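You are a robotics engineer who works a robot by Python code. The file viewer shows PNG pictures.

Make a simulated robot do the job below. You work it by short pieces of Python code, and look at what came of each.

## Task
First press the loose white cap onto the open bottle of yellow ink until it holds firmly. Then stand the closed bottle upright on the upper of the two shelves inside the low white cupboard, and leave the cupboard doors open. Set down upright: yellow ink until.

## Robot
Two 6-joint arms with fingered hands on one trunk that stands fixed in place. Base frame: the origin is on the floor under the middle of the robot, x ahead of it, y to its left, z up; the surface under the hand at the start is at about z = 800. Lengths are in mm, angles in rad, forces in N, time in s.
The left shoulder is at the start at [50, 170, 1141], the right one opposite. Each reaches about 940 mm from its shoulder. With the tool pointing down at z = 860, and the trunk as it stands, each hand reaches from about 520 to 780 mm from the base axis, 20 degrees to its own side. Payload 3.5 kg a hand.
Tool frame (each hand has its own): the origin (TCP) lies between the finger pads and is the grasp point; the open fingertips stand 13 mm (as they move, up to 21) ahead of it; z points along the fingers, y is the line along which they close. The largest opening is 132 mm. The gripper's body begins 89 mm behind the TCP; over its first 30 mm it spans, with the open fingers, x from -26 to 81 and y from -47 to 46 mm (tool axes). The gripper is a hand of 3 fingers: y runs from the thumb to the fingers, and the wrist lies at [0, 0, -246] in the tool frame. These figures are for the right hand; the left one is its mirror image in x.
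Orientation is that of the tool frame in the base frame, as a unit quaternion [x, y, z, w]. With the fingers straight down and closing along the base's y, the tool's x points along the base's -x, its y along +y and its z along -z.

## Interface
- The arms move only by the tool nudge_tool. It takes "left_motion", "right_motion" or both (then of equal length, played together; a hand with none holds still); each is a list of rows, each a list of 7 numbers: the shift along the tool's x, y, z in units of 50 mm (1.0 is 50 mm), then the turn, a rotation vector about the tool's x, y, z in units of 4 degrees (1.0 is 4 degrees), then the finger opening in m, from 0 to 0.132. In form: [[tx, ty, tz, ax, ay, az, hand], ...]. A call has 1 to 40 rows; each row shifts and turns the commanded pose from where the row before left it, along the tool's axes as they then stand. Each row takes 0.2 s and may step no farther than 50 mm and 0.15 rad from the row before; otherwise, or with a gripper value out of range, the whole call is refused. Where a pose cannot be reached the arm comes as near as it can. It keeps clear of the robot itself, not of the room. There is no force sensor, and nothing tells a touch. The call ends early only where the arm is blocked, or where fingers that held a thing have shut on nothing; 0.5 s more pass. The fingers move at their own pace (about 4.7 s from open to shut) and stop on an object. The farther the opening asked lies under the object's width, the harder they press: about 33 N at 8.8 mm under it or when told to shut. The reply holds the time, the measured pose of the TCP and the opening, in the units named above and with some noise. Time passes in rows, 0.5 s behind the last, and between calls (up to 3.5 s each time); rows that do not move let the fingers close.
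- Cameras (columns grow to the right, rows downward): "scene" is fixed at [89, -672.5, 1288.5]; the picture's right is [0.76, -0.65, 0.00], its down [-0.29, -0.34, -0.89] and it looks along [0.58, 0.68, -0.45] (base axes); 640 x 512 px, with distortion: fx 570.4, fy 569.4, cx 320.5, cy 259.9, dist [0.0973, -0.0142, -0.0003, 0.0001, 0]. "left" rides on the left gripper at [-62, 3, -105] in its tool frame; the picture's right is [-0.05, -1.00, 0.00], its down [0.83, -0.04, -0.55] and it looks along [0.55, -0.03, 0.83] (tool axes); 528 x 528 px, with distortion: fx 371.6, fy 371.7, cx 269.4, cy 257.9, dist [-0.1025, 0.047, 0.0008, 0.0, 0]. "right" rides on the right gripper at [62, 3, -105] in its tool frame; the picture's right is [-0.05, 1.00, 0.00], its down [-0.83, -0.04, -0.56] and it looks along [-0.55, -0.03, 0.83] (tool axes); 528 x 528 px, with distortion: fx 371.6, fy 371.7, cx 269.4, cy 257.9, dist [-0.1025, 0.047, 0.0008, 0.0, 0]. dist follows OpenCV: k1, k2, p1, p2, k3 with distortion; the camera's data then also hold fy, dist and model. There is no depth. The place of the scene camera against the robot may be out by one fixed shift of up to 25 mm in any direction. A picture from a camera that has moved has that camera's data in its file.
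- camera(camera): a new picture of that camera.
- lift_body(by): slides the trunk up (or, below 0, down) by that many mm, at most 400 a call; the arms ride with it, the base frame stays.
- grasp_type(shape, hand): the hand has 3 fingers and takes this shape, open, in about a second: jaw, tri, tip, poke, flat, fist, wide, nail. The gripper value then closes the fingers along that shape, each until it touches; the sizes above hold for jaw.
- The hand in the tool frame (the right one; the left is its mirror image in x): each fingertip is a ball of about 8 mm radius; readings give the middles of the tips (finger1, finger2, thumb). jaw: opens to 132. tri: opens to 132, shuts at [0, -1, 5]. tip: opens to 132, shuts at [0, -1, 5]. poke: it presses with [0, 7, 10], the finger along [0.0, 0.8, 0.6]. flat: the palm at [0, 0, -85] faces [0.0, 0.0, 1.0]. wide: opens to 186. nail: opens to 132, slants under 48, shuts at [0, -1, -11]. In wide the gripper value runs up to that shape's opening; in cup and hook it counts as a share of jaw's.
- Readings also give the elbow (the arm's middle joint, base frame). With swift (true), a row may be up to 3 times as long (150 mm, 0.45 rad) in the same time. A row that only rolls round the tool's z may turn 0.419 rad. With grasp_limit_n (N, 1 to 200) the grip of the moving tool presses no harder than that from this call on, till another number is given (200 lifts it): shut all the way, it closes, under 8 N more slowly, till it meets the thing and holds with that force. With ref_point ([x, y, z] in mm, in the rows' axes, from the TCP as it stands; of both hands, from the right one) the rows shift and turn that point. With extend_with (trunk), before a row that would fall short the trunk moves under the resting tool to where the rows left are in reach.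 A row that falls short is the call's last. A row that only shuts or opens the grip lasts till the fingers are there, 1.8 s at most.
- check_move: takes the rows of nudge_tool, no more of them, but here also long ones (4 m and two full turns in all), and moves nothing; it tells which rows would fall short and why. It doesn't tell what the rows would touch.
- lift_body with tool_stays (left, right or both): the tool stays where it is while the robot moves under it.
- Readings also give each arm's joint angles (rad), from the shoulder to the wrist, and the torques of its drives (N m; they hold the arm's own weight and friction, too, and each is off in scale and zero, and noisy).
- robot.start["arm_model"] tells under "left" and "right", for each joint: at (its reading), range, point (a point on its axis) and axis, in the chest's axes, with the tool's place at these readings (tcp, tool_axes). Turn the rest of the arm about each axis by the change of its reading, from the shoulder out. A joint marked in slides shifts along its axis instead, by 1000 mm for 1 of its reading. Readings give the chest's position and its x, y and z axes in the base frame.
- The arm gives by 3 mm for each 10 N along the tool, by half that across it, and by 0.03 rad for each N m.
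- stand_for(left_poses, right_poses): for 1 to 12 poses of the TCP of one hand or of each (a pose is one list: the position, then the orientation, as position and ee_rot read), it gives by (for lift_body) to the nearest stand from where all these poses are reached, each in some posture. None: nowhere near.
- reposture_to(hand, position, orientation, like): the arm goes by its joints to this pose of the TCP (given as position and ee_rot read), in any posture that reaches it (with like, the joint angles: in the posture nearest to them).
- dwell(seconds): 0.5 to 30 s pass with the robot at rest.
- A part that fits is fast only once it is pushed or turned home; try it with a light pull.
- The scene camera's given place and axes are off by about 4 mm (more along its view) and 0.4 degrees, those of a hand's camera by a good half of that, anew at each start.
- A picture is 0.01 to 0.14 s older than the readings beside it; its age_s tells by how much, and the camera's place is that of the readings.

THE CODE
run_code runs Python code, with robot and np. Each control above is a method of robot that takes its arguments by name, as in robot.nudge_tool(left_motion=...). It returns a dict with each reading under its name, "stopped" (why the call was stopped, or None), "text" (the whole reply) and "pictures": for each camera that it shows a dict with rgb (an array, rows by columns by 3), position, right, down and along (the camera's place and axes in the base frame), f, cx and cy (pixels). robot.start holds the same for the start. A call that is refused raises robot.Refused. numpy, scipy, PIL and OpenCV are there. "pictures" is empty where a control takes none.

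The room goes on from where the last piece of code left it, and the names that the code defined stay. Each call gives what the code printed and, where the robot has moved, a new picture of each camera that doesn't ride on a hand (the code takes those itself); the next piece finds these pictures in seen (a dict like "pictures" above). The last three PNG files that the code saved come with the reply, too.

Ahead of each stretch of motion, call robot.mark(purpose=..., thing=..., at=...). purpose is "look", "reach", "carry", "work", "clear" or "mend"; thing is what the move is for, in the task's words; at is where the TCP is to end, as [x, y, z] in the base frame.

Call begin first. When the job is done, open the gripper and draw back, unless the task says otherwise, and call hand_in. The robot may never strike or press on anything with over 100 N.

Request:
begin()

```text
The code runs in /workdir/runs/start0.
clock: 0.0
left_position: [585.8, 145.4, 1138.4]
left_ee_rot: [0.0, 1.0, 0.001, -0.001]
left_width: 131.7
left_shape: jaw
left_fingertips: [[-11.9, 74.4, 5.0], [12.0, 74.2, 4.9], [0.7, -74.6, 4.1]]
left_joint angles: [-0.045, 2.002, 0.0, 0.168, 0.0, -2.002, 1.616]
left_joint torques: [0.57, 12.83, 0.73, 14.31, 0.06, 0.1, 0.03]
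left_elbow: [494.2, 152.3, 1340.8]
right_position: [619.7, -256.0, 1043.4]
right_ee_rot: [0.0, 1.0, -0.001, 0.0]
right_width: 132.1
right_shape: jaw
right_fingertips: [[11.0, 73.4, 5.2], [-12.3, 73.1, 5.1], [-0.1, -74.8, 4.1]]
right_joint angles: [0.15, 1.826, 0.0, 0.175, 0.0, -1.826, -1.721]
right_joint torques: [2.0, 13.57, 0.53, 6.76, -0.05, 0.04, -0.04]
right_elbow: [522.9, -243.8, 1264.7]
trunk travel left (down, up): [-626.0, 84.0]
chest position: [0.5, -0.3, 1141.5]
chest axes: [[1.0, -0.0004, -0.001], [0.0004, 1.0, 0.0001], [0.001, -0.0001, 1.0]]
at 0 s; pictures: scene
```

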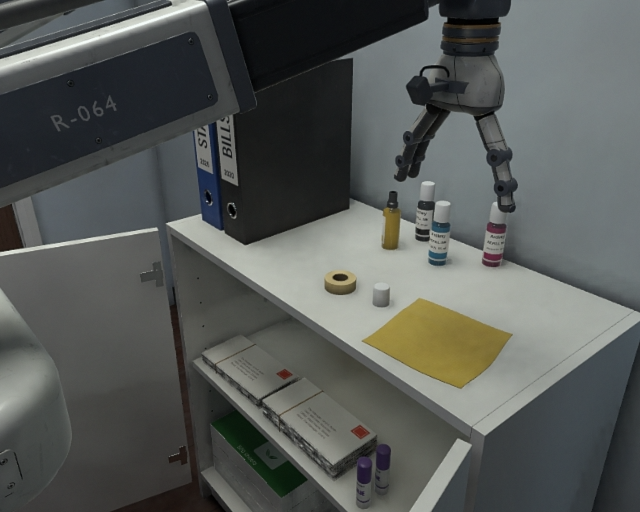

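```python
from PIL import Image
import json
print(robot.start.keys())
print(robot.start['arm_model'])
def save(p,name,scale=1):
    im=Image.fromarray(p['rgb'])
    if scale!=1: im=im.resize((int(im.width*scale),int(im.height*scale)),Image.LANCZOS)
    im.save(name)
P={}
for c in ['scene','left','right']:
    r=robot.camera(camera=c)
    p=r['pictures'][c]
    P[c]=p
    print({k:v for k,v in p.items() if k!='rgb'})
    save(p,c+'0.png',2)
print(r['text'])
```

```text
dict_keys(['stopped', 'text', 'clock', 'left_position', 'left_ee_rot', 'left_width', 'left_shape', 'left_fingertips', 'left_joint angles', 'left_joint torques', 'left_elbow', 'right_position', 'right_ee_rot', 'right_width', 'right_shape', 'right_fingertips', 'right_joint angles', 'right_joint torques', 'right_elbow', 'trunk travel left (down, up)', 'chest position', 'chest axes', 'pictures', 'arm_model'])
{'left': {'at': [-0.04555, 2.00119, 0.0, 0.16808, 0.0, -2.00119, 1.616], 'range': [[-1.8675, 1.8675], [0.66323, 2.40855], [0.0, 0.0], [0.0, 0.27925], [-2.86234, 2.86234], [-2.00713, 2.00713], [-3.00197, 3.00197]], 'point': [[49.0, 170.1, -129.2], [48.8, 170.2, 0.8], [321.0, 157.7, 126.2], [491.7, 150.0, 204.9], [491.7, 150.0, 204.9], [582.4, 145.8, 246.7], [582.5, 145.8, 181.7]], 'axis': [[-0.001, 0.0001, 1.0], [-0.0456, -0.999, 0.0001], [0.0, 0.0, 0.0], [0.9074, -0.0414, 0.4182], [-0.9074, 0.0414, -0.4182], [-0.0456, -0.999, 0.0001], [-0.0011, 0.0001, 1.0]], 'slides': [False, False, False, True, False, False, False], 'tcp': [582.7, 145.8, 0.4], 'tool_axes': [[-1.0, 0.0004, -0.0011], [0.0004, 1.0, -0.0001], [0.0011, -0.0001, -1.0]]}, 'right': {'at': [0.14975, 1.82614, 0.0, 0.17401, 0.0, -1.82631, -1.7202], 'range': [[-1.8675, 1.8675], [0.66323, 2.40855], [0.0, 0.0], [0.0, 0.27925], [-2.86234, 2.86234], [-2.00713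, 2.00713], [-3.00197, 3.00197]], 'point': [[49.0, -169.9, -129.2], [48.8, -169.8, 0.8], [335.8, -213.1, 76.9], [521.4, -241.2, 126.2], [521.4, -241.2, 126.2], [617.0, -255.6, 151.5], [617.1, -255.6, 86.5]], 'axis': [[0.001, -0.0001, -1.0], [-0.1492, -0.9888, 0.0], [0.0, 0.0, 0.0], [0.9565, -0.1443, 0.2537], [0.9565, -0.1443, 0.2537], [-0.1492, -0.9888, 0.0], [0.001, -0.0002, -1.0]], 'slides': [False, False, False, True, False, False, False], 'tcp': [617.3, -255.6, -94.8], 'tool_axes': [[-1.0, 0.0004, -0.001], [0.0004, 1.0, -0.0002], [0.001, -0.0002, -1.0]]}}
{'position': array([  89. , -672.5, 1288.5]), 'right': array([ 0.7619, -0.6477,  0.    ]), 'down': array([-0.2917, -0.3431, -0.8928]), 'along': array([ 0.5783,  0.6803, -0.4504]), 'f': 570.4, 'cx': 320.5, 'cy': 259.9, 'fy': 569.4, 'dist': array([ 0.0973, -0.0142, -0.0003,  0.0001,  0.    ]), 'model': 'radial', 'age_s': 0.023}
{'position': array([ 646. ,  148.7, 1245.4]), 'right': array([ 0.0508, -0.9987,  0.0016]), 'down': array([-0.8306, -0.0413,  0.5553]), 'along': array([-0.5546, -0.0295, -0.8316]), 'f': 371.6, 'cx': 269.4, 'cy': 257.9, 'fy': 371.7, 'dist': array([-0.1025,  0.047 ,  0.0008,  0.    ,  0.    ]), 'model': 'radial', 'age_s': 0.017}
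{'position': array([ 558. , -251.7, 1146.5]), 'right': array([ 0.0533,  0.9986, -0.001 ]), 'down': array([ 0.831 , -0.0438,  0.5546]), 'along': array([ 0.5537, -0.0303, -0.8321]), 'f': 371.6, 'cx': 269.4, 'cy': 257.9, 'fy': 371.7, 'dist': array([-0.1025,  0.047 ,  0.0008,  0.    ,  0.    ]), 'model': 'radial', 'age_s': 0.021}
taken
at 0 s; pictures: scene0.png, left0.png, right0.png
```

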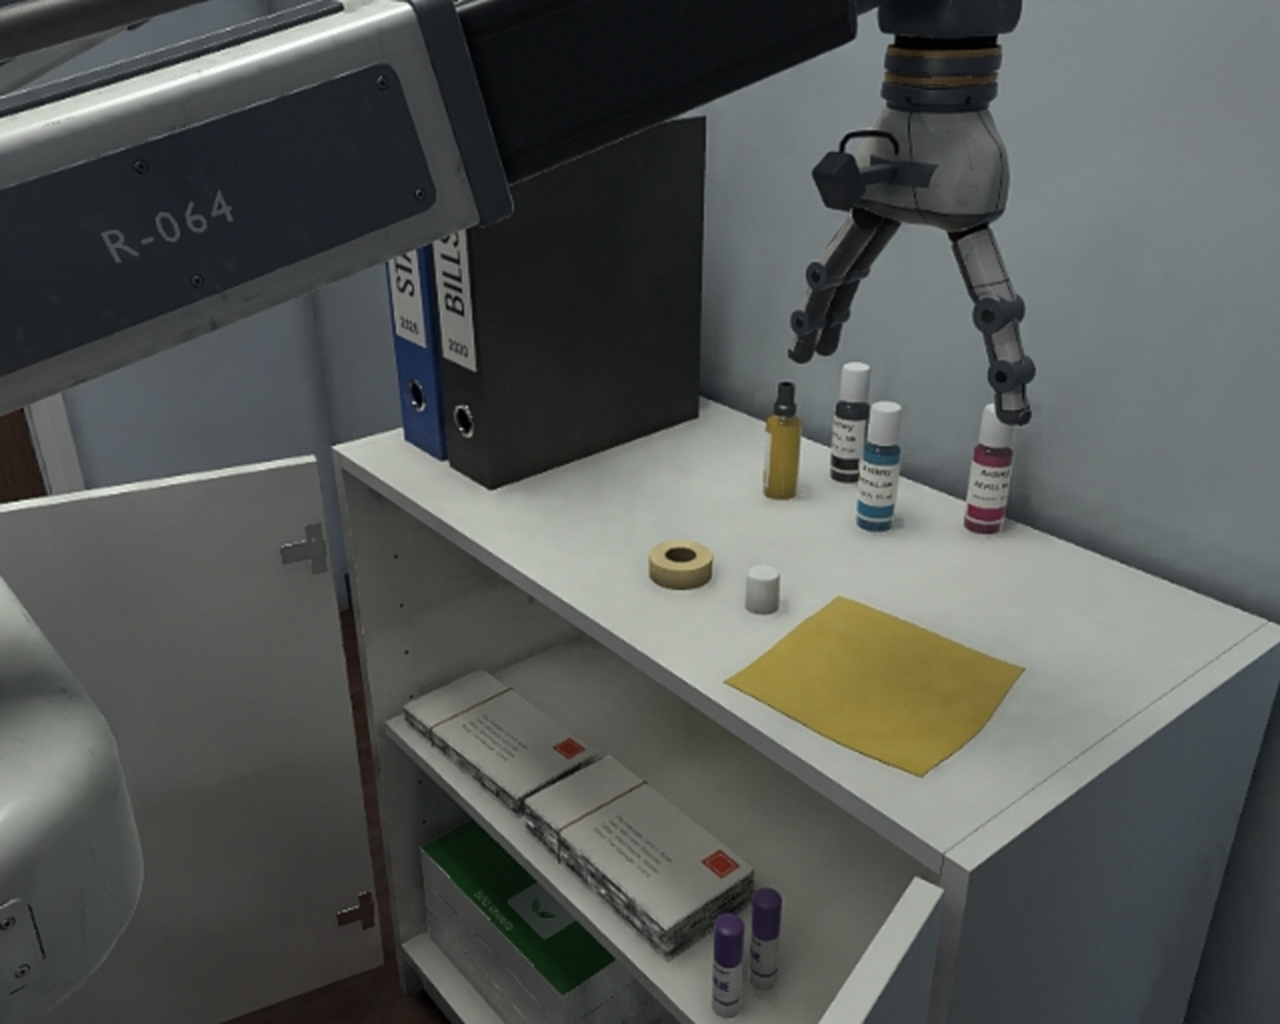

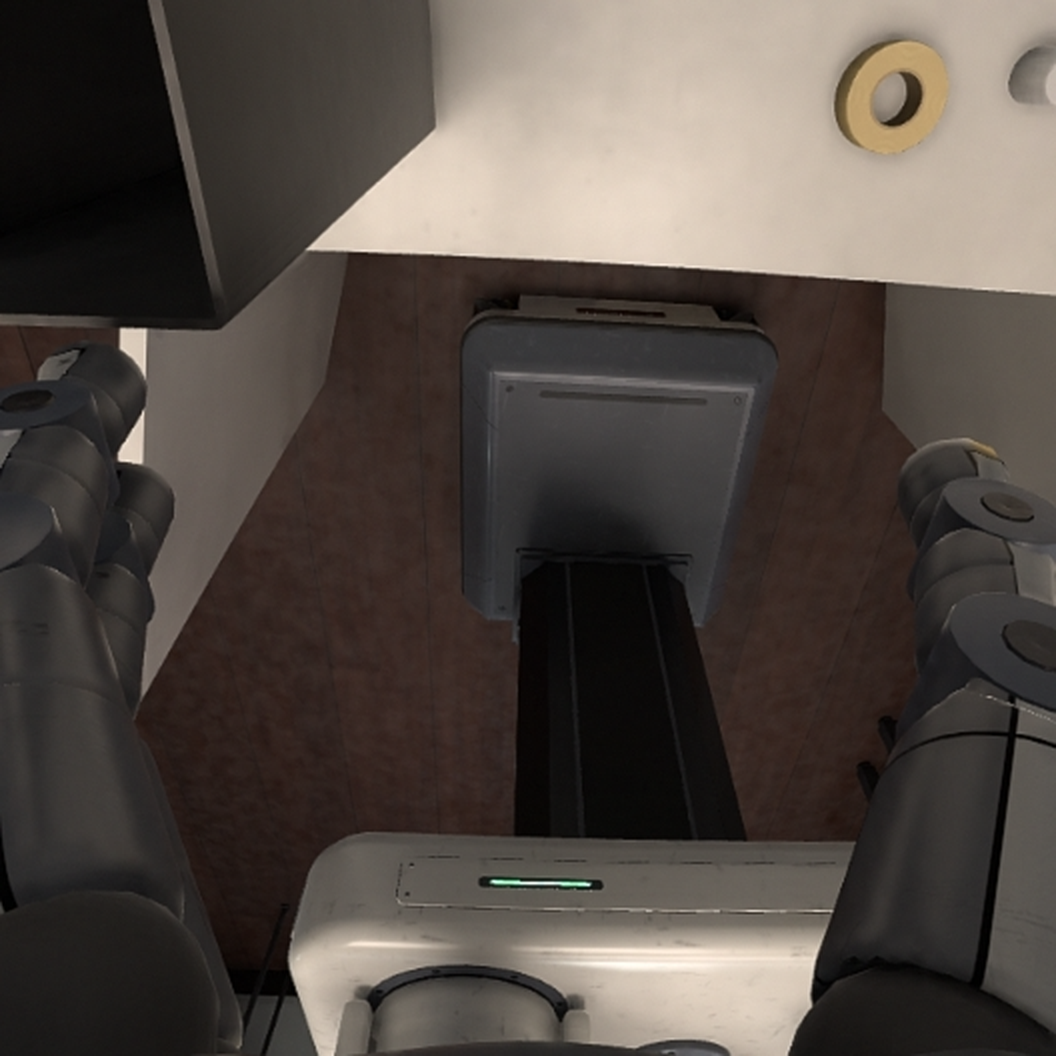

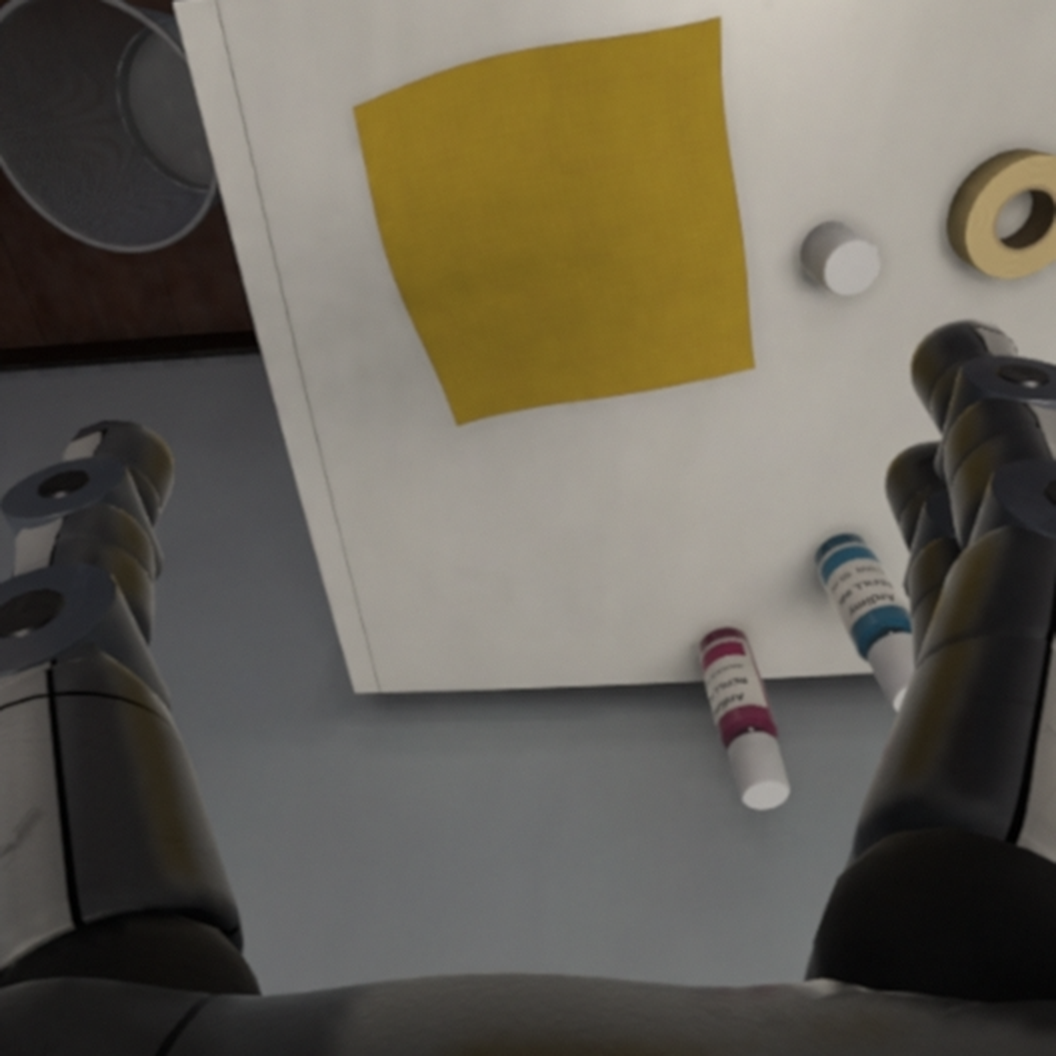

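```python
import cv2
from scipy.spatial.transform import Rotation as Rot
def Kd(p):
    return np.array([[p['f'],0,p['cx']],[0,p.get('fy',p['f']),p['cy']],[0,0,1.]]), np.array(p['dist'],float)
def RC(p):
    R=np.array([p['right'],p['down'],p['along']],float).T
    u,s,vt=np.linalg.svd(R); return u@vt
def ray(p,u,v):
    K,d=Kd(p)
    x=cv2.undistortPointsIter(np.array([[[u,v]]],float),K,d,None,None,(3,100,1e-9))[0,0]
    r=RC(p)@np.array([x[0],x[1],1]); return np.array(p['position'],float), r/np.linalg.norm(r)
def onz(p,u,v,z,ax=2):
    o,r=ray(p,u,v); return o+r*(z-o[ax])/r[ax]
def proj(p,X):
    K,d=Kd(p); X=np.atleast_2d(np.array(X,float))
    Xc=(X-p['position'])@RC(p)
    return cv2.projectPoints(Xc,np.zeros(3),np.zeros(3),K,d)[0][:,0]
def tri(obs):
    A=np.zeros((3,3));b=np.zeros(3);L=[]
    for p,u,v in obs:
        o,r=ray(p,u,v);M=np.eye(3)-np.outer(r,r);A+=M;b+=M@o;L.append((o,M))
    X=np.linalg.solve(A,b)
    return X,[round(float(np.linalg.norm(M@(X-o))),1) for o,M in L]
from PIL import ImageDraw
def crop(p,box,name,s=6,gain=1.0,step=10,pts=None):
    x0,y0,x1,y1=box
    a=np.clip(p['rgb'].astype(float)*gain,0,255).astype(np.uint8)
    im=Image.fromarray(a).crop(box).resize(((x1-x0)*s,(y1-y0)*s),Image.BICUBIC)
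    d=ImageDraw.Draw(im)
    for x in range((x0//step+1)*step,x1,step):
        X=(x-x0+.5)*s; d.line([(X,0),(X,8)],fill=(255,0,0)); d.text((X-8,10),str(x),fill=(255,0,0))
    for y in range((y0//step+1)*step,y1,step):
        Y=(y-y0+.5)*s; d.line([(0,Y),(8,Y)],fill=(255,0,0)); d.text((10,Y-5),str(y),fill=(255,0,0))
    if pts is not None:
        for u,v in pts:
            X=(u-x0+.5)*s;Y=(v-y0+.5)*s; d.ellipse([X-1,Y-1,X+1,Y+1],fill=(255,0,0))
    im.save(name)
def avg(c,n=8):
    ps=[robot.camera(camera=c)['pictures'][c] for i in range(n)]
    p=dict(ps[0]); p['f32']=np.mean([q['rgb'].astype(float) for q in ps],0); p['rgb']=p['f32'].round().astype(np.uint8)
    for k in ['position','right','down','along']: p[k]=np.mean([q[k] for q in ps],0)
    return p
S0=avg('scene');R0=avg('right');L0=avg('left')
crop(S0,(360,170,520,320),'a.png',7)
crop(S0,(170,300,480,512),'b.png',4,1.6,20)
crop(R0,(380,60,528,160),'c.png',8)
```

```text
at 0 s; pictures: a.png, b.png, c.png
```

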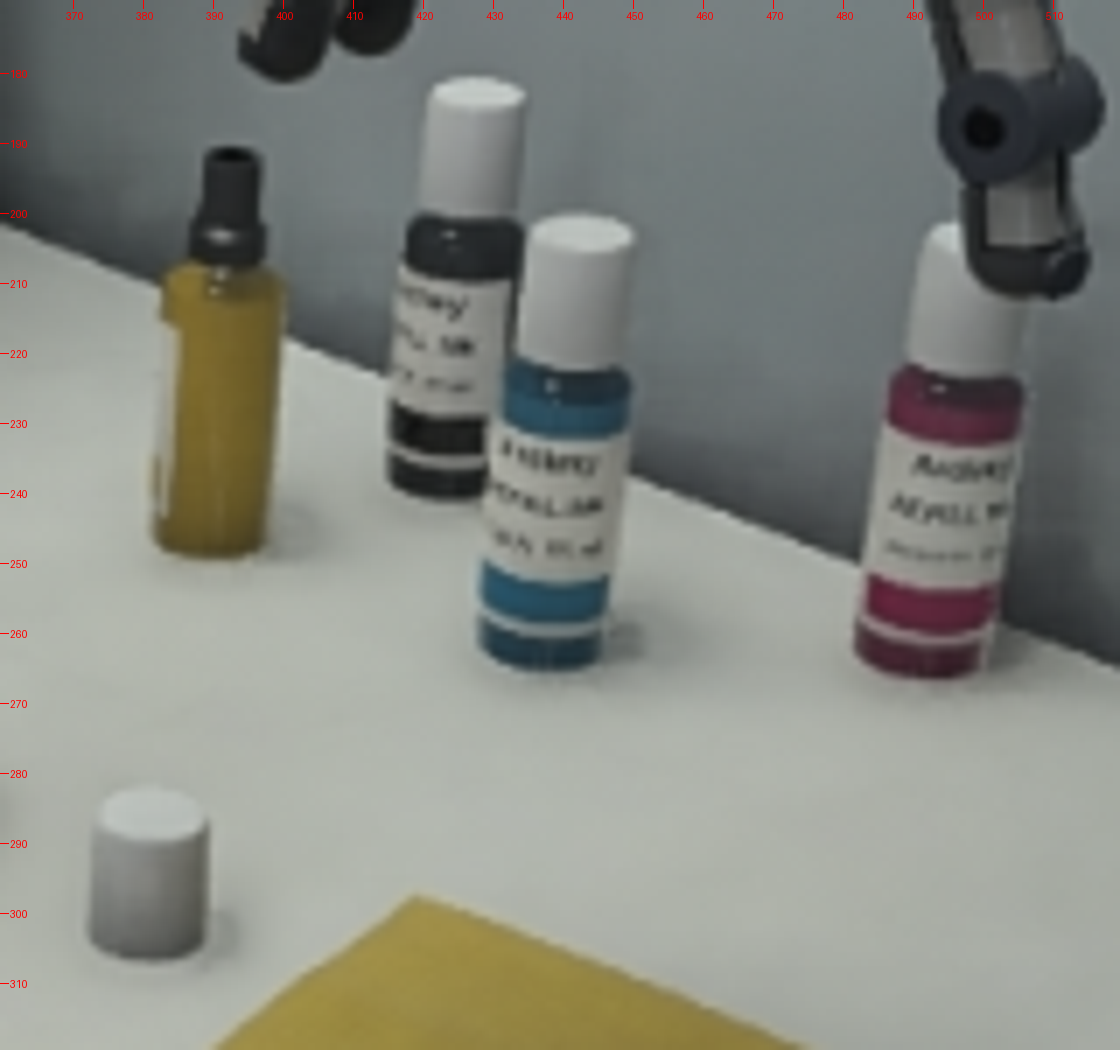

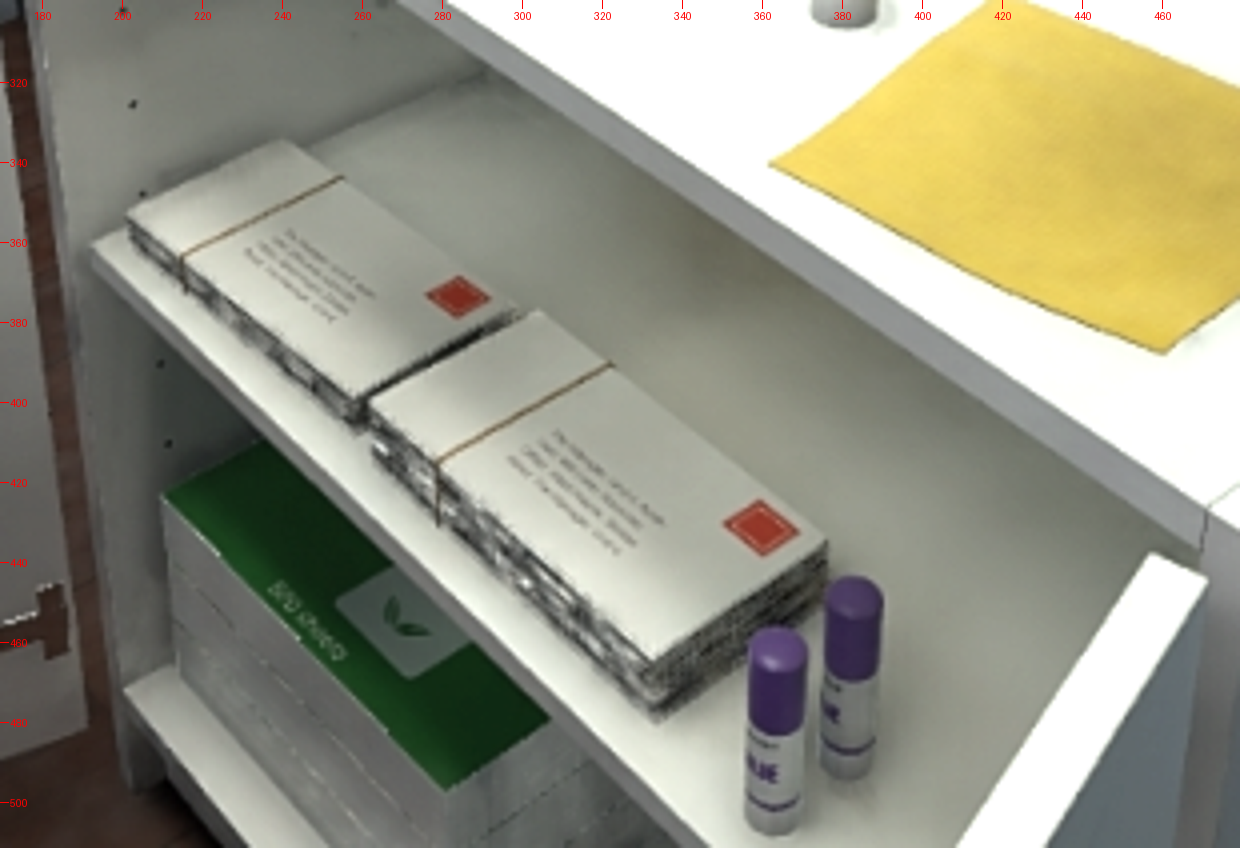

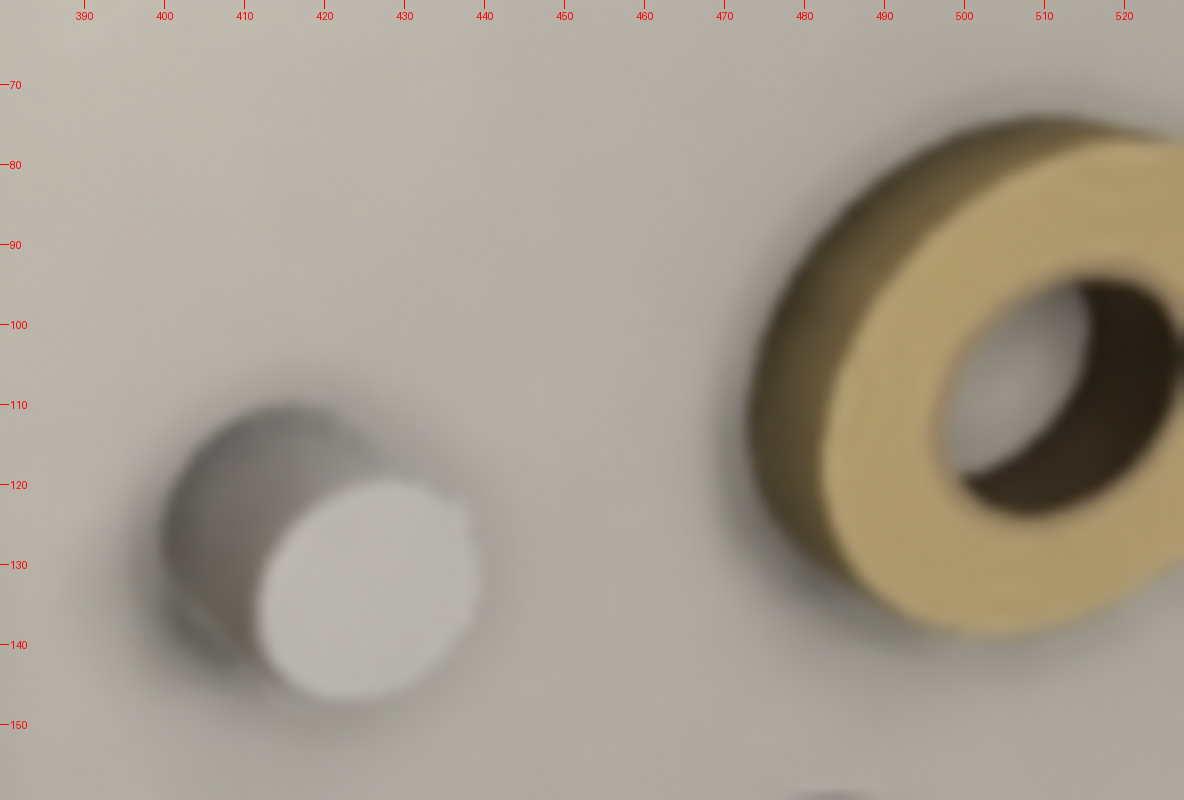

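```python
np.set_printoptions(precision=2,suppress=True)
print('cap top',tri([(S0,381,285.7),(R0,425.5,133)]))
print('tape top',tri([(S0,340.5,277.5),(R0,511.5,108.5),(L0,448,48.5)]),tri([(R0,511.5,108.5),(L0,448,48.5)]))
print('cloth',tri([(S0,362,340.5),(R0,360,8.5)]),tri([(S0,419,297.7),(R0,377,183.5)]),tri([(S0,512,334),(R0,229,212)]),tri([(S0,461,387),(R0,177,53.5)]))
print('pink top',tri([(S0,499,204),(R0,382.5,397)]))
for n,uv in dict(cap=(380.3,302.7),yel=(389.3,246),blk=(423,238),blue=(436.5,261.6),pink=(490.5,262.5),FL=(166,223),FR=(485,436),FRin=(471,427),bindF=(246,244),bindB=(349,208),BR=(639,313)).items():
    print(n,onz(S0,*uv,800))
for uv in [(177,346),(87,2),(420,338),(177,53.5)]: print(onz(R0,*uv,800))
for uv in [(154,125),(527,147),(217,64)]: print(onz(L0,*uv,800))
# fingertips
Rr=Rot.from_quat(robot.start['right_ee_rot']).as_matrix()
ft=np.array(robot.start['right_position'])+np.array(robot.start['right_fingertips'])@Rr.T
print(proj(S0,ft),proj(R0,ft))
crop(S0,(380,10,540,220),'a.png',5,1.5,pts=proj(S0,ft))
crop(L0,(400,0,528,100),'b.png',8)
crop(R0,(320,140,528,420),'c.png',4,1.5,pts=proj(R0,ft))
```

```text
cap top (array([ 644.17, -145.59,  863.16]), [10.8, 10.8])
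tape top (array([639.33, -47.68, 826.74]), [20.3, 9.5, 13.8]) (array([632.3 , -41.37, 812.22]), [0.6, 0.6])
cloth (array([ 560.06, -193.22,  825.78]), [10.4, 10.4]) (array([ 701.6 , -170.62,  829.14]), [13.5, 13.5]) (array([ 736.29, -312.76,  813.33]), [16.3, 16.3]) (array([ 586.79, -338.35,  816.04]), [14.3, 14.3])
pink top (array([ 904.95, -160.69,  921.56]), [17.1, 17.1])
cap [ 689.63 -118.54  800.  ]
yel [860.76  23.44 800.  ]
blk [941.12   5.29 800.  ]
blue [878.01 -81.56 800.  ]
pink [ 951.24 -148.69  800.  ]
FL [576.53 417.12 800.  ]
FR [ 566.38 -407.29  800.  ]
FRin [ 566.   -388.19  800.  ]
bindF [648.21 216.45 800.  ]
bindB [939.87 226.42 800.  ]
BR [ 976.52 -399.12  800.  ]
[ 924.56 -396.44  800.  ]
[ 535.96 -396.47  800.  ]
[927.72 -69.88 800.  ]
[ 578.18 -330.92  800.  ]
[531.19 278.95 800.  ]
[ 531.87 -180.53  800.  ]
[600.31 202.92 800.  ]
[[380.77 186.41]
 [393.28 182.54]
 [482.13 216.07]] [[491.   193.08]
 [473.02 253.5 ]
 [ 52.86 244.98]]
at 0 s; pictures: a.png, b.png, c.png
```

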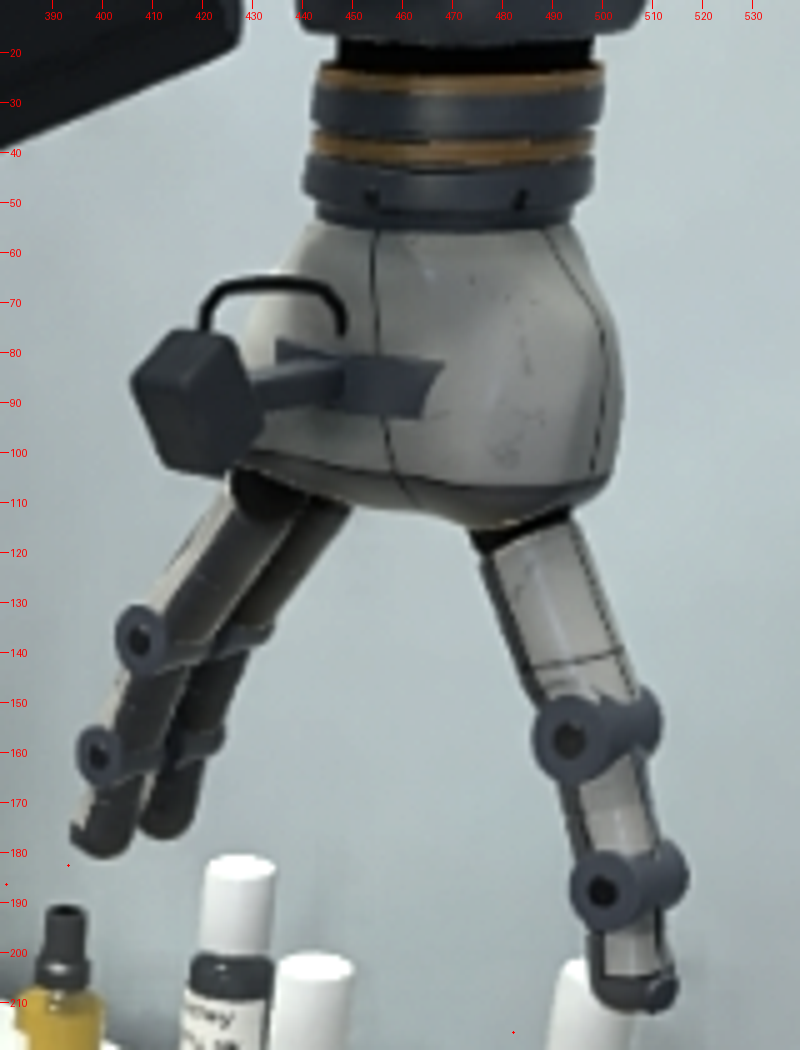

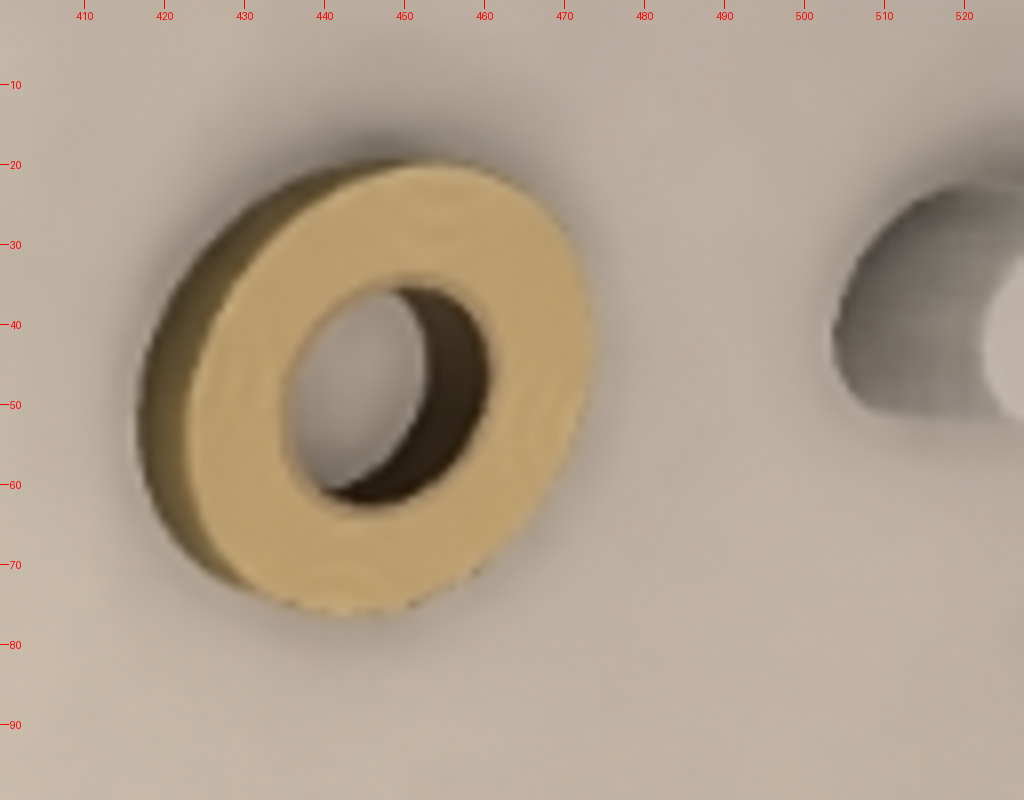

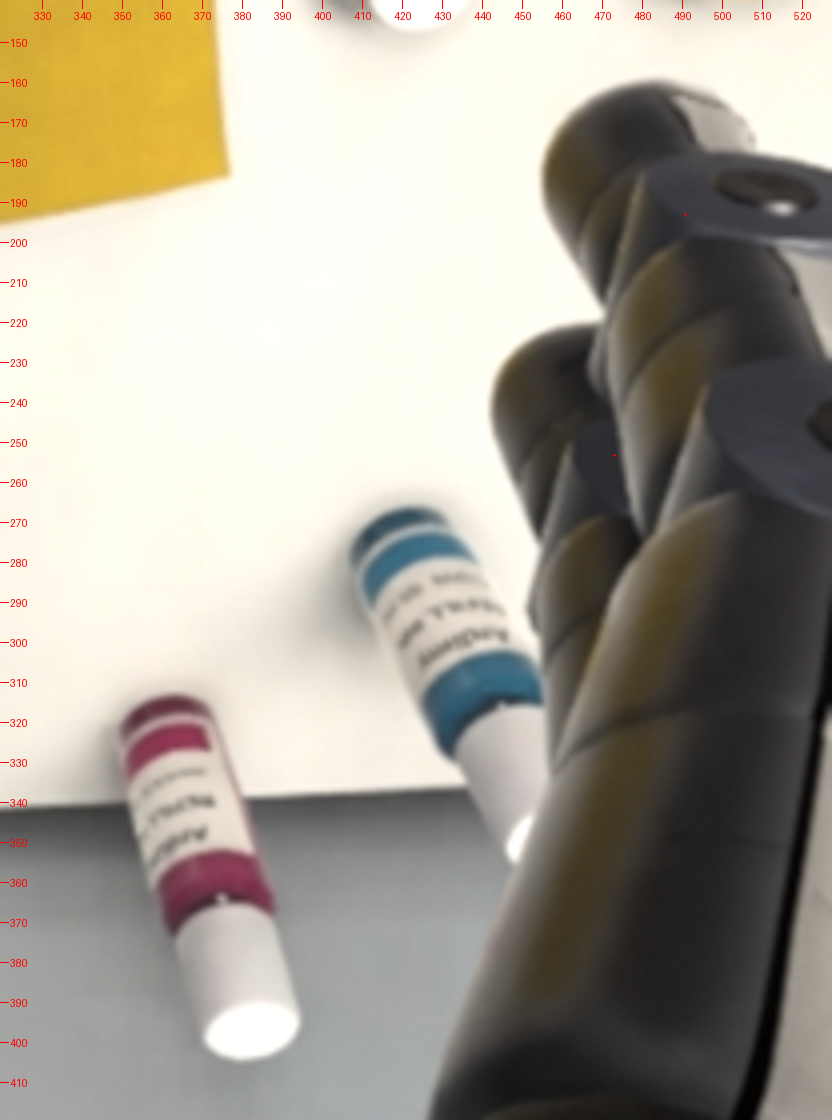

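```python
crop(S0,(440,280,640,460),'a.png',6,1.2)
crop(S0,(140,190,360,310),'b.png',6,1.2)
crop(R0,(70,0,390,360),'c.png',3,1.2,20)
```

```text
at 0 s; pictures: a.png, b.png, c.png
```

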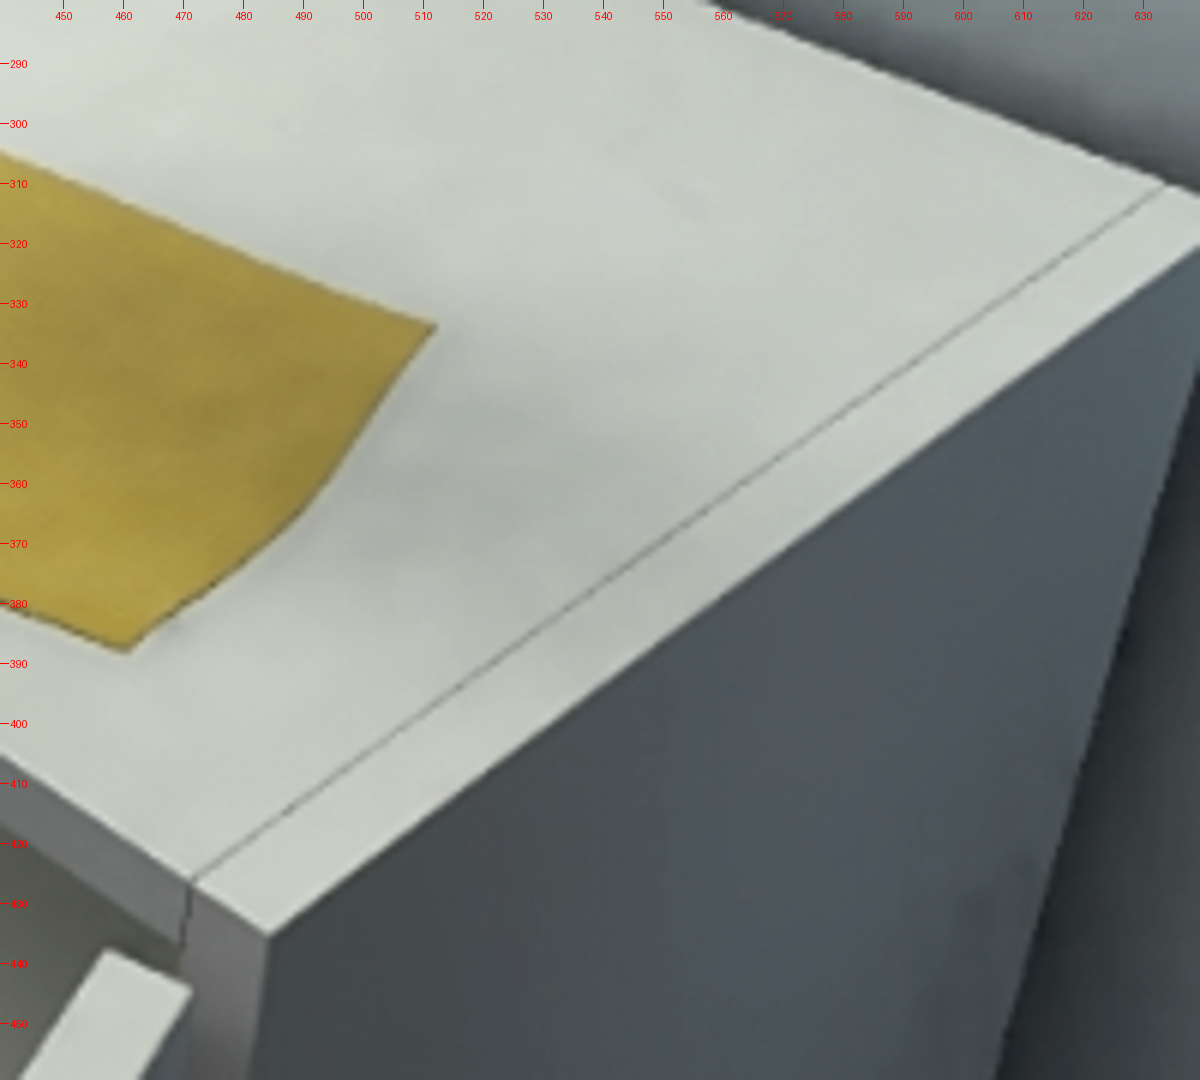

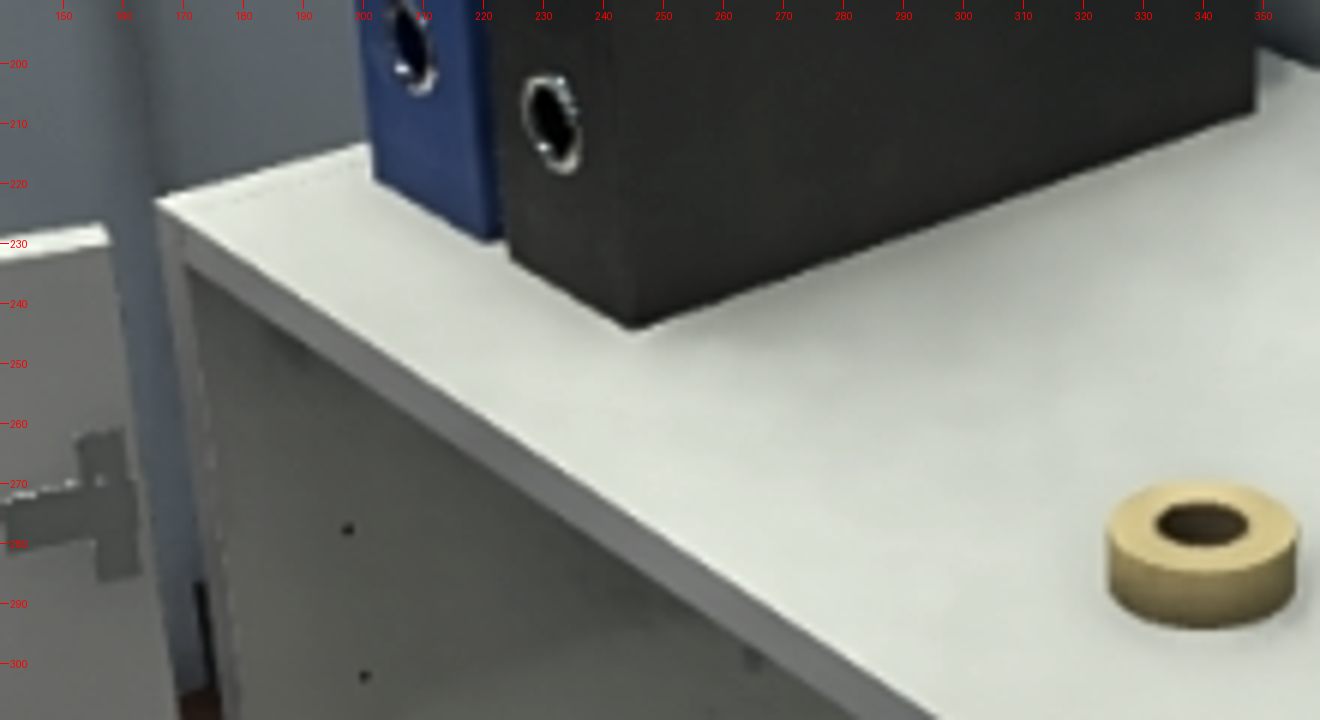

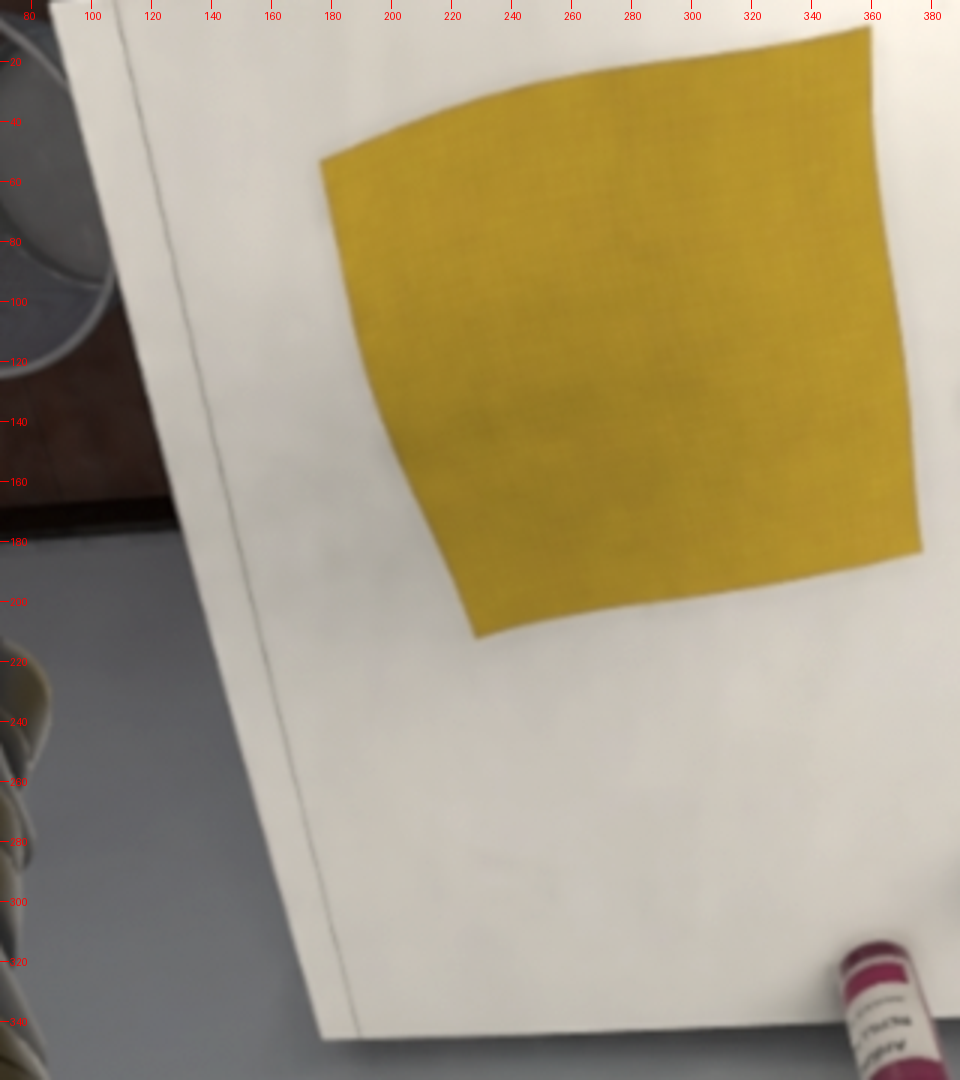

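```python
from scipy.optimize import least_squares
def adj(p,d,local=False):
    q=dict(p);R=RC(p)
    if local:
        q['position']=np.array(p['position'])+R@d[:3]; R2=R@Rot.from_rotvec(d[3:]).as_matrix()
    else:
        q['position']=np.array(p['position'])+d[:3]; R2=Rot.from_rotvec(d[3:]).as_matrix()@R
    q['right'],q['down'],q['along']=R2.T
    return q
pts={
 'cap':[('S',381,285.7),('R',425.5,133.2)],
 'tape':[('S',339.8,277),('R',511.5,108.8),('L',448,48.5)],
 'c1':[('S',361.5,340.3),('R',359.7,8.2)],
 'c2':[('S',418.8,297.5),('R',376.7,183.3)],
 'c3':[('S',512.3,333.6),('R',228.2,212.3)],
 'c4':[('S',460.3,388),('R',176,53)],
 'pink':[('S',499.2,204),('R',382.3,397)],
 'BRin':[('S',634,310),('R',189.3,345.8)],
 'FR':[('S',484.2,435.5),('R',86.3,0.7)],
 'bind':[('S',245.2,244.5),('L',217.5,63.5)],
}
names=list(pts)
ftS=np.array([[400,175.3],[412.2,171.6],[504.7,204.5]])
def cams(x): return dict(S=adj(S0,x[:6]),R=adj(R0,x[6:12],True),L=adj(L0,x[12:18],True))
def res(x):
    C=cams(x); zt=x[18]; xf=x[19]; X=x[20:].reshape(-1,3); r=[]
    for n,Xi in zip(names,X):
        for c,u,v in pts[n]: r+=list((proj(C[c],Xi)[0]-[u,v])/0.5)
        if n in('BRin','FR','bind'): r.append((Xi[2]-zt)/0.2)
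        if n[0]=='c' and n!='cap': r.append((Xi[2]-zt-1.5)/1.5)
    r+=list((proj(C['S'],ft)-ftS).ravel()/1.0)
    for c,u,v in [('L',154,125),('L',527,147),('S',165.3,222.8),('S',484.2,435.5)]: r.append((onz(C[c],u,v,zt)[0]-xf)/1.5)
    r+=list(x[:3]/15)+list(x[3:6]/0.006)+list(x[6:9]/2)+list(x[9:12]/.004)+list(x[12:15]/2)+list(x[15:18]/.004)
    return np.array(r)
C0=dict(S=S0,R=R0,L=L0)
x0=np.r_[np.zeros(18),800,533,np.ravel([tri([(C0[c],u,v) for c,u,v in pts[n]])[0] for n in names])]
sol=least_squares(res,x0,x_scale='jac');x=sol.x
print(sol.cost,x[:3],x[3:6]*57.3,x[6:9],x[9:12]*57.3,x[12:15],x[15:18]*57.3,x[18:20]);print(dict(zip(names,x[20:].reshape(-1,3))))
print(sol.fun)
print('sd',np.sqrt(np.diag(np.linalg.inv(sol.jac.T@sol.jac)))[:26])
C=cams(x);zt=x[18];S=C['S'];xcal=x.copy()
for n,uv in dict(cap=(380.5,302.7),yel=(389.4,246),blk=(423,238),blue=(436.5,261.6),pink=(490.5,262.5),FL=(165.3,222.8),FLin=(170,226),FR=(484.2,435.5),FRin=(471.3,426.3),bindF=(245.2,244.5),bindB=(349,208)).items():
    print(n,onz(S,*uv,zt))
yb=onz(S,389.4,246,zt)
for uv in [(392.7,191.7),(392,201),(391.6,207),(391.5,210)]: print(onz(S,*uv,yb[1],1))
yl=onz(S,170,226,zt)[1]
print('shelf corner',onz(S,192,361,yl,1),'bottom',onz(S,200.5,472,yl,1),'under top',onz(S,170.7,233,yl,1),'shelf back',onz(S,291,318,yl,1))
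```

```text
9.189307559363977 [-14.37  12.52  -8.98] [-0.33  0.36  0.39] [ 0.47  3.13 -3.51] [-0.15 -0.06  0.01] [ 1.25 -1.51 -0.82] [0.19 0.1  0.11] [798.28 534.93]
{'cap': array([ 650.49, -121.14,  830.24]), 'tape': array([634.93, -41.34, 817.16]), 'c1': array([ 554.79, -178.51,  800.12]), 'c2': array([ 708.61, -151.05,  799.87]), 'c3': array([ 733.91, -305.05,  800.03]), 'c4': array([ 579.58, -332.72,  799.92]), 'pink': array([ 901.67, -150.2 ,  912.56]), 'BRin': array([ 934.43, -382.72,  798.27]), 'FR': array([ 536.1 , -399.41,  798.25]), 'bind': array([604.15, 200.35, 798.29])}
[ 0.14  0.03  0.06 -0.04  0.24  0.58  0.31  0.22  0.11  0.17  0.37  0.23
  0.2  -0.08  0.22 -0.06  0.05 -0.01  0.04  0.06 -0.81  0.43 -0.36  0.56
  0.17 -0.06  0.05 -0.01  0.04  0.09  0.53 -0.39  0.2  -0.38 -0.24 -0.08
 -0.26  0.18 -0.06  0.03 -0.49 -0.2  -0.1  -0.18 -0.26  0.26  0.04 -0.15
  0.05  0.02 -0.35  0.23 -0.46  0.33 -0.51 -0.38 -0.28  0.13  0.53 -0.96
  0.83 -0.6  -0.95  1.06  1.14  0.23  1.56 -1.75 -0.67 -0.26  0.04  0.63
 -0.76 -0.41  0.84  0.42  0.46]
sd [4.2  2.75 2.84 0.   0.   0.   1.4  1.31 1.43 0.   0.   0.   1.84 1.68
 1.69 0.   0.   0.   2.06 1.64 1.65 1.59 2.29 1.47 1.74 1.99]
cap [ 651.57 -120.87  798.28]
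yel [813.92  15.66 798.28]
blk [890.97  -1.79 798.28]
blue [831.89 -85.13 798.28]
pink [ 903.12 -149.76  798.28]
FL [535.12 395.82 798.28]
FLin [534.89 374.48 798.28]
FR [ 535.74 -399.65  798.28]
FRin [ 536.39 -381.62  798.28]
bindF [604.67 200.7  798.28]
bindB [886.26 209.82 798.28]
[813.73  15.66 909.39]
[813.42  15.66 891.22]
[813.35  15.66 879.3 ]
[813.59  15.66 873.22]
shelf corner [545.34 374.48 447.24] bottom [532.94 374.48  98.49] under top [534.34 374.48 782.53] shelf back [837.94 374.48 444.09]
at 0 s; pictures: none, as the robot has not moved
```

```python
zs=444
for n,uv in dict(front1=(192,361),front2=(346.5,511),env1FL=(202,360.5),env1FR=(258,407),env2FL=(263,413),env2FR=(333,479),env2BR=(375,450),glue1=(362.7,503),glue2=(381,490),hid1=(409,511),hid2=(457,437),hid3=(430,478)).items():
    print(n,onz(S,*uv,zs))
g=onz(S,362.7,503,zs); print('glue top',onz(S,364,462,g[1],1))
g=onz(S,333,479,zs); print('env top',onz(S,332,464,g[1],1))
for uv in [(457,437.5),(471.5,444.5),(409,511),(431,511),(157,227),(0,252)]: print('door',onz(S,*uv,795))
print(onz(C['L'],67,165,795),onz(C['L'],67,230,795))
print(proj(S,[[600,-200,444],[600,-250,444],[600,-300,444],[700,-100,444],[720,0,444],[600,-250,556],[600,-200,556]]))
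crop(S0,(330,380,500,512),'a.png',7,1.5)
crop(L0,(0,100,528,450),'b.png',2,1.5,20)
```

```text
front1 [547.18 378.51 444.  ]
front2 [ 547.49 -163.49  444.  ]
env1FL [565.97 364.87 444.  ]
env1FR [576.24 146.15 444.  ]
env2FL [573.95 124.33 444.  ]
env2FR [573.86 -98.3  444.  ]
env2BR [681.32 -98.3  444.  ]
glue1 [ 579.83 -169.64  444.  ]
glue2 [ 623.65 -170.85  444.  ]
hid1 [ 629.64 -231.27  444.  ]
hid2 [ 830.36 -176.89  444.  ]
hid3 [ 711.22 -208.74  444.  ]
glue top [ 579.04 -169.64  539.95]
env top [571.1  -98.3  482.58]
door [ 512.26 -380.32  795.  ]
door [ 516.26 -397.17  795.  ]
door [ 396.48 -411.37  795.  ]
door [ 413.29 -425.06  795.  ]
door [515.21 393.81 795.  ]
door [244.07 468.94 795.  ]
[480.07 396.71 795.  ] [383.7  420.04 795.  ]
[[383.53 508.27]
 [405.46 528.56]
 [429.21 550.61]
 [382.45 445.83]
 [354.72 413.31]
 [409.61 478.76]
 [386.49 459.53]]
at 0 s; pictures: a.png, b.png
```

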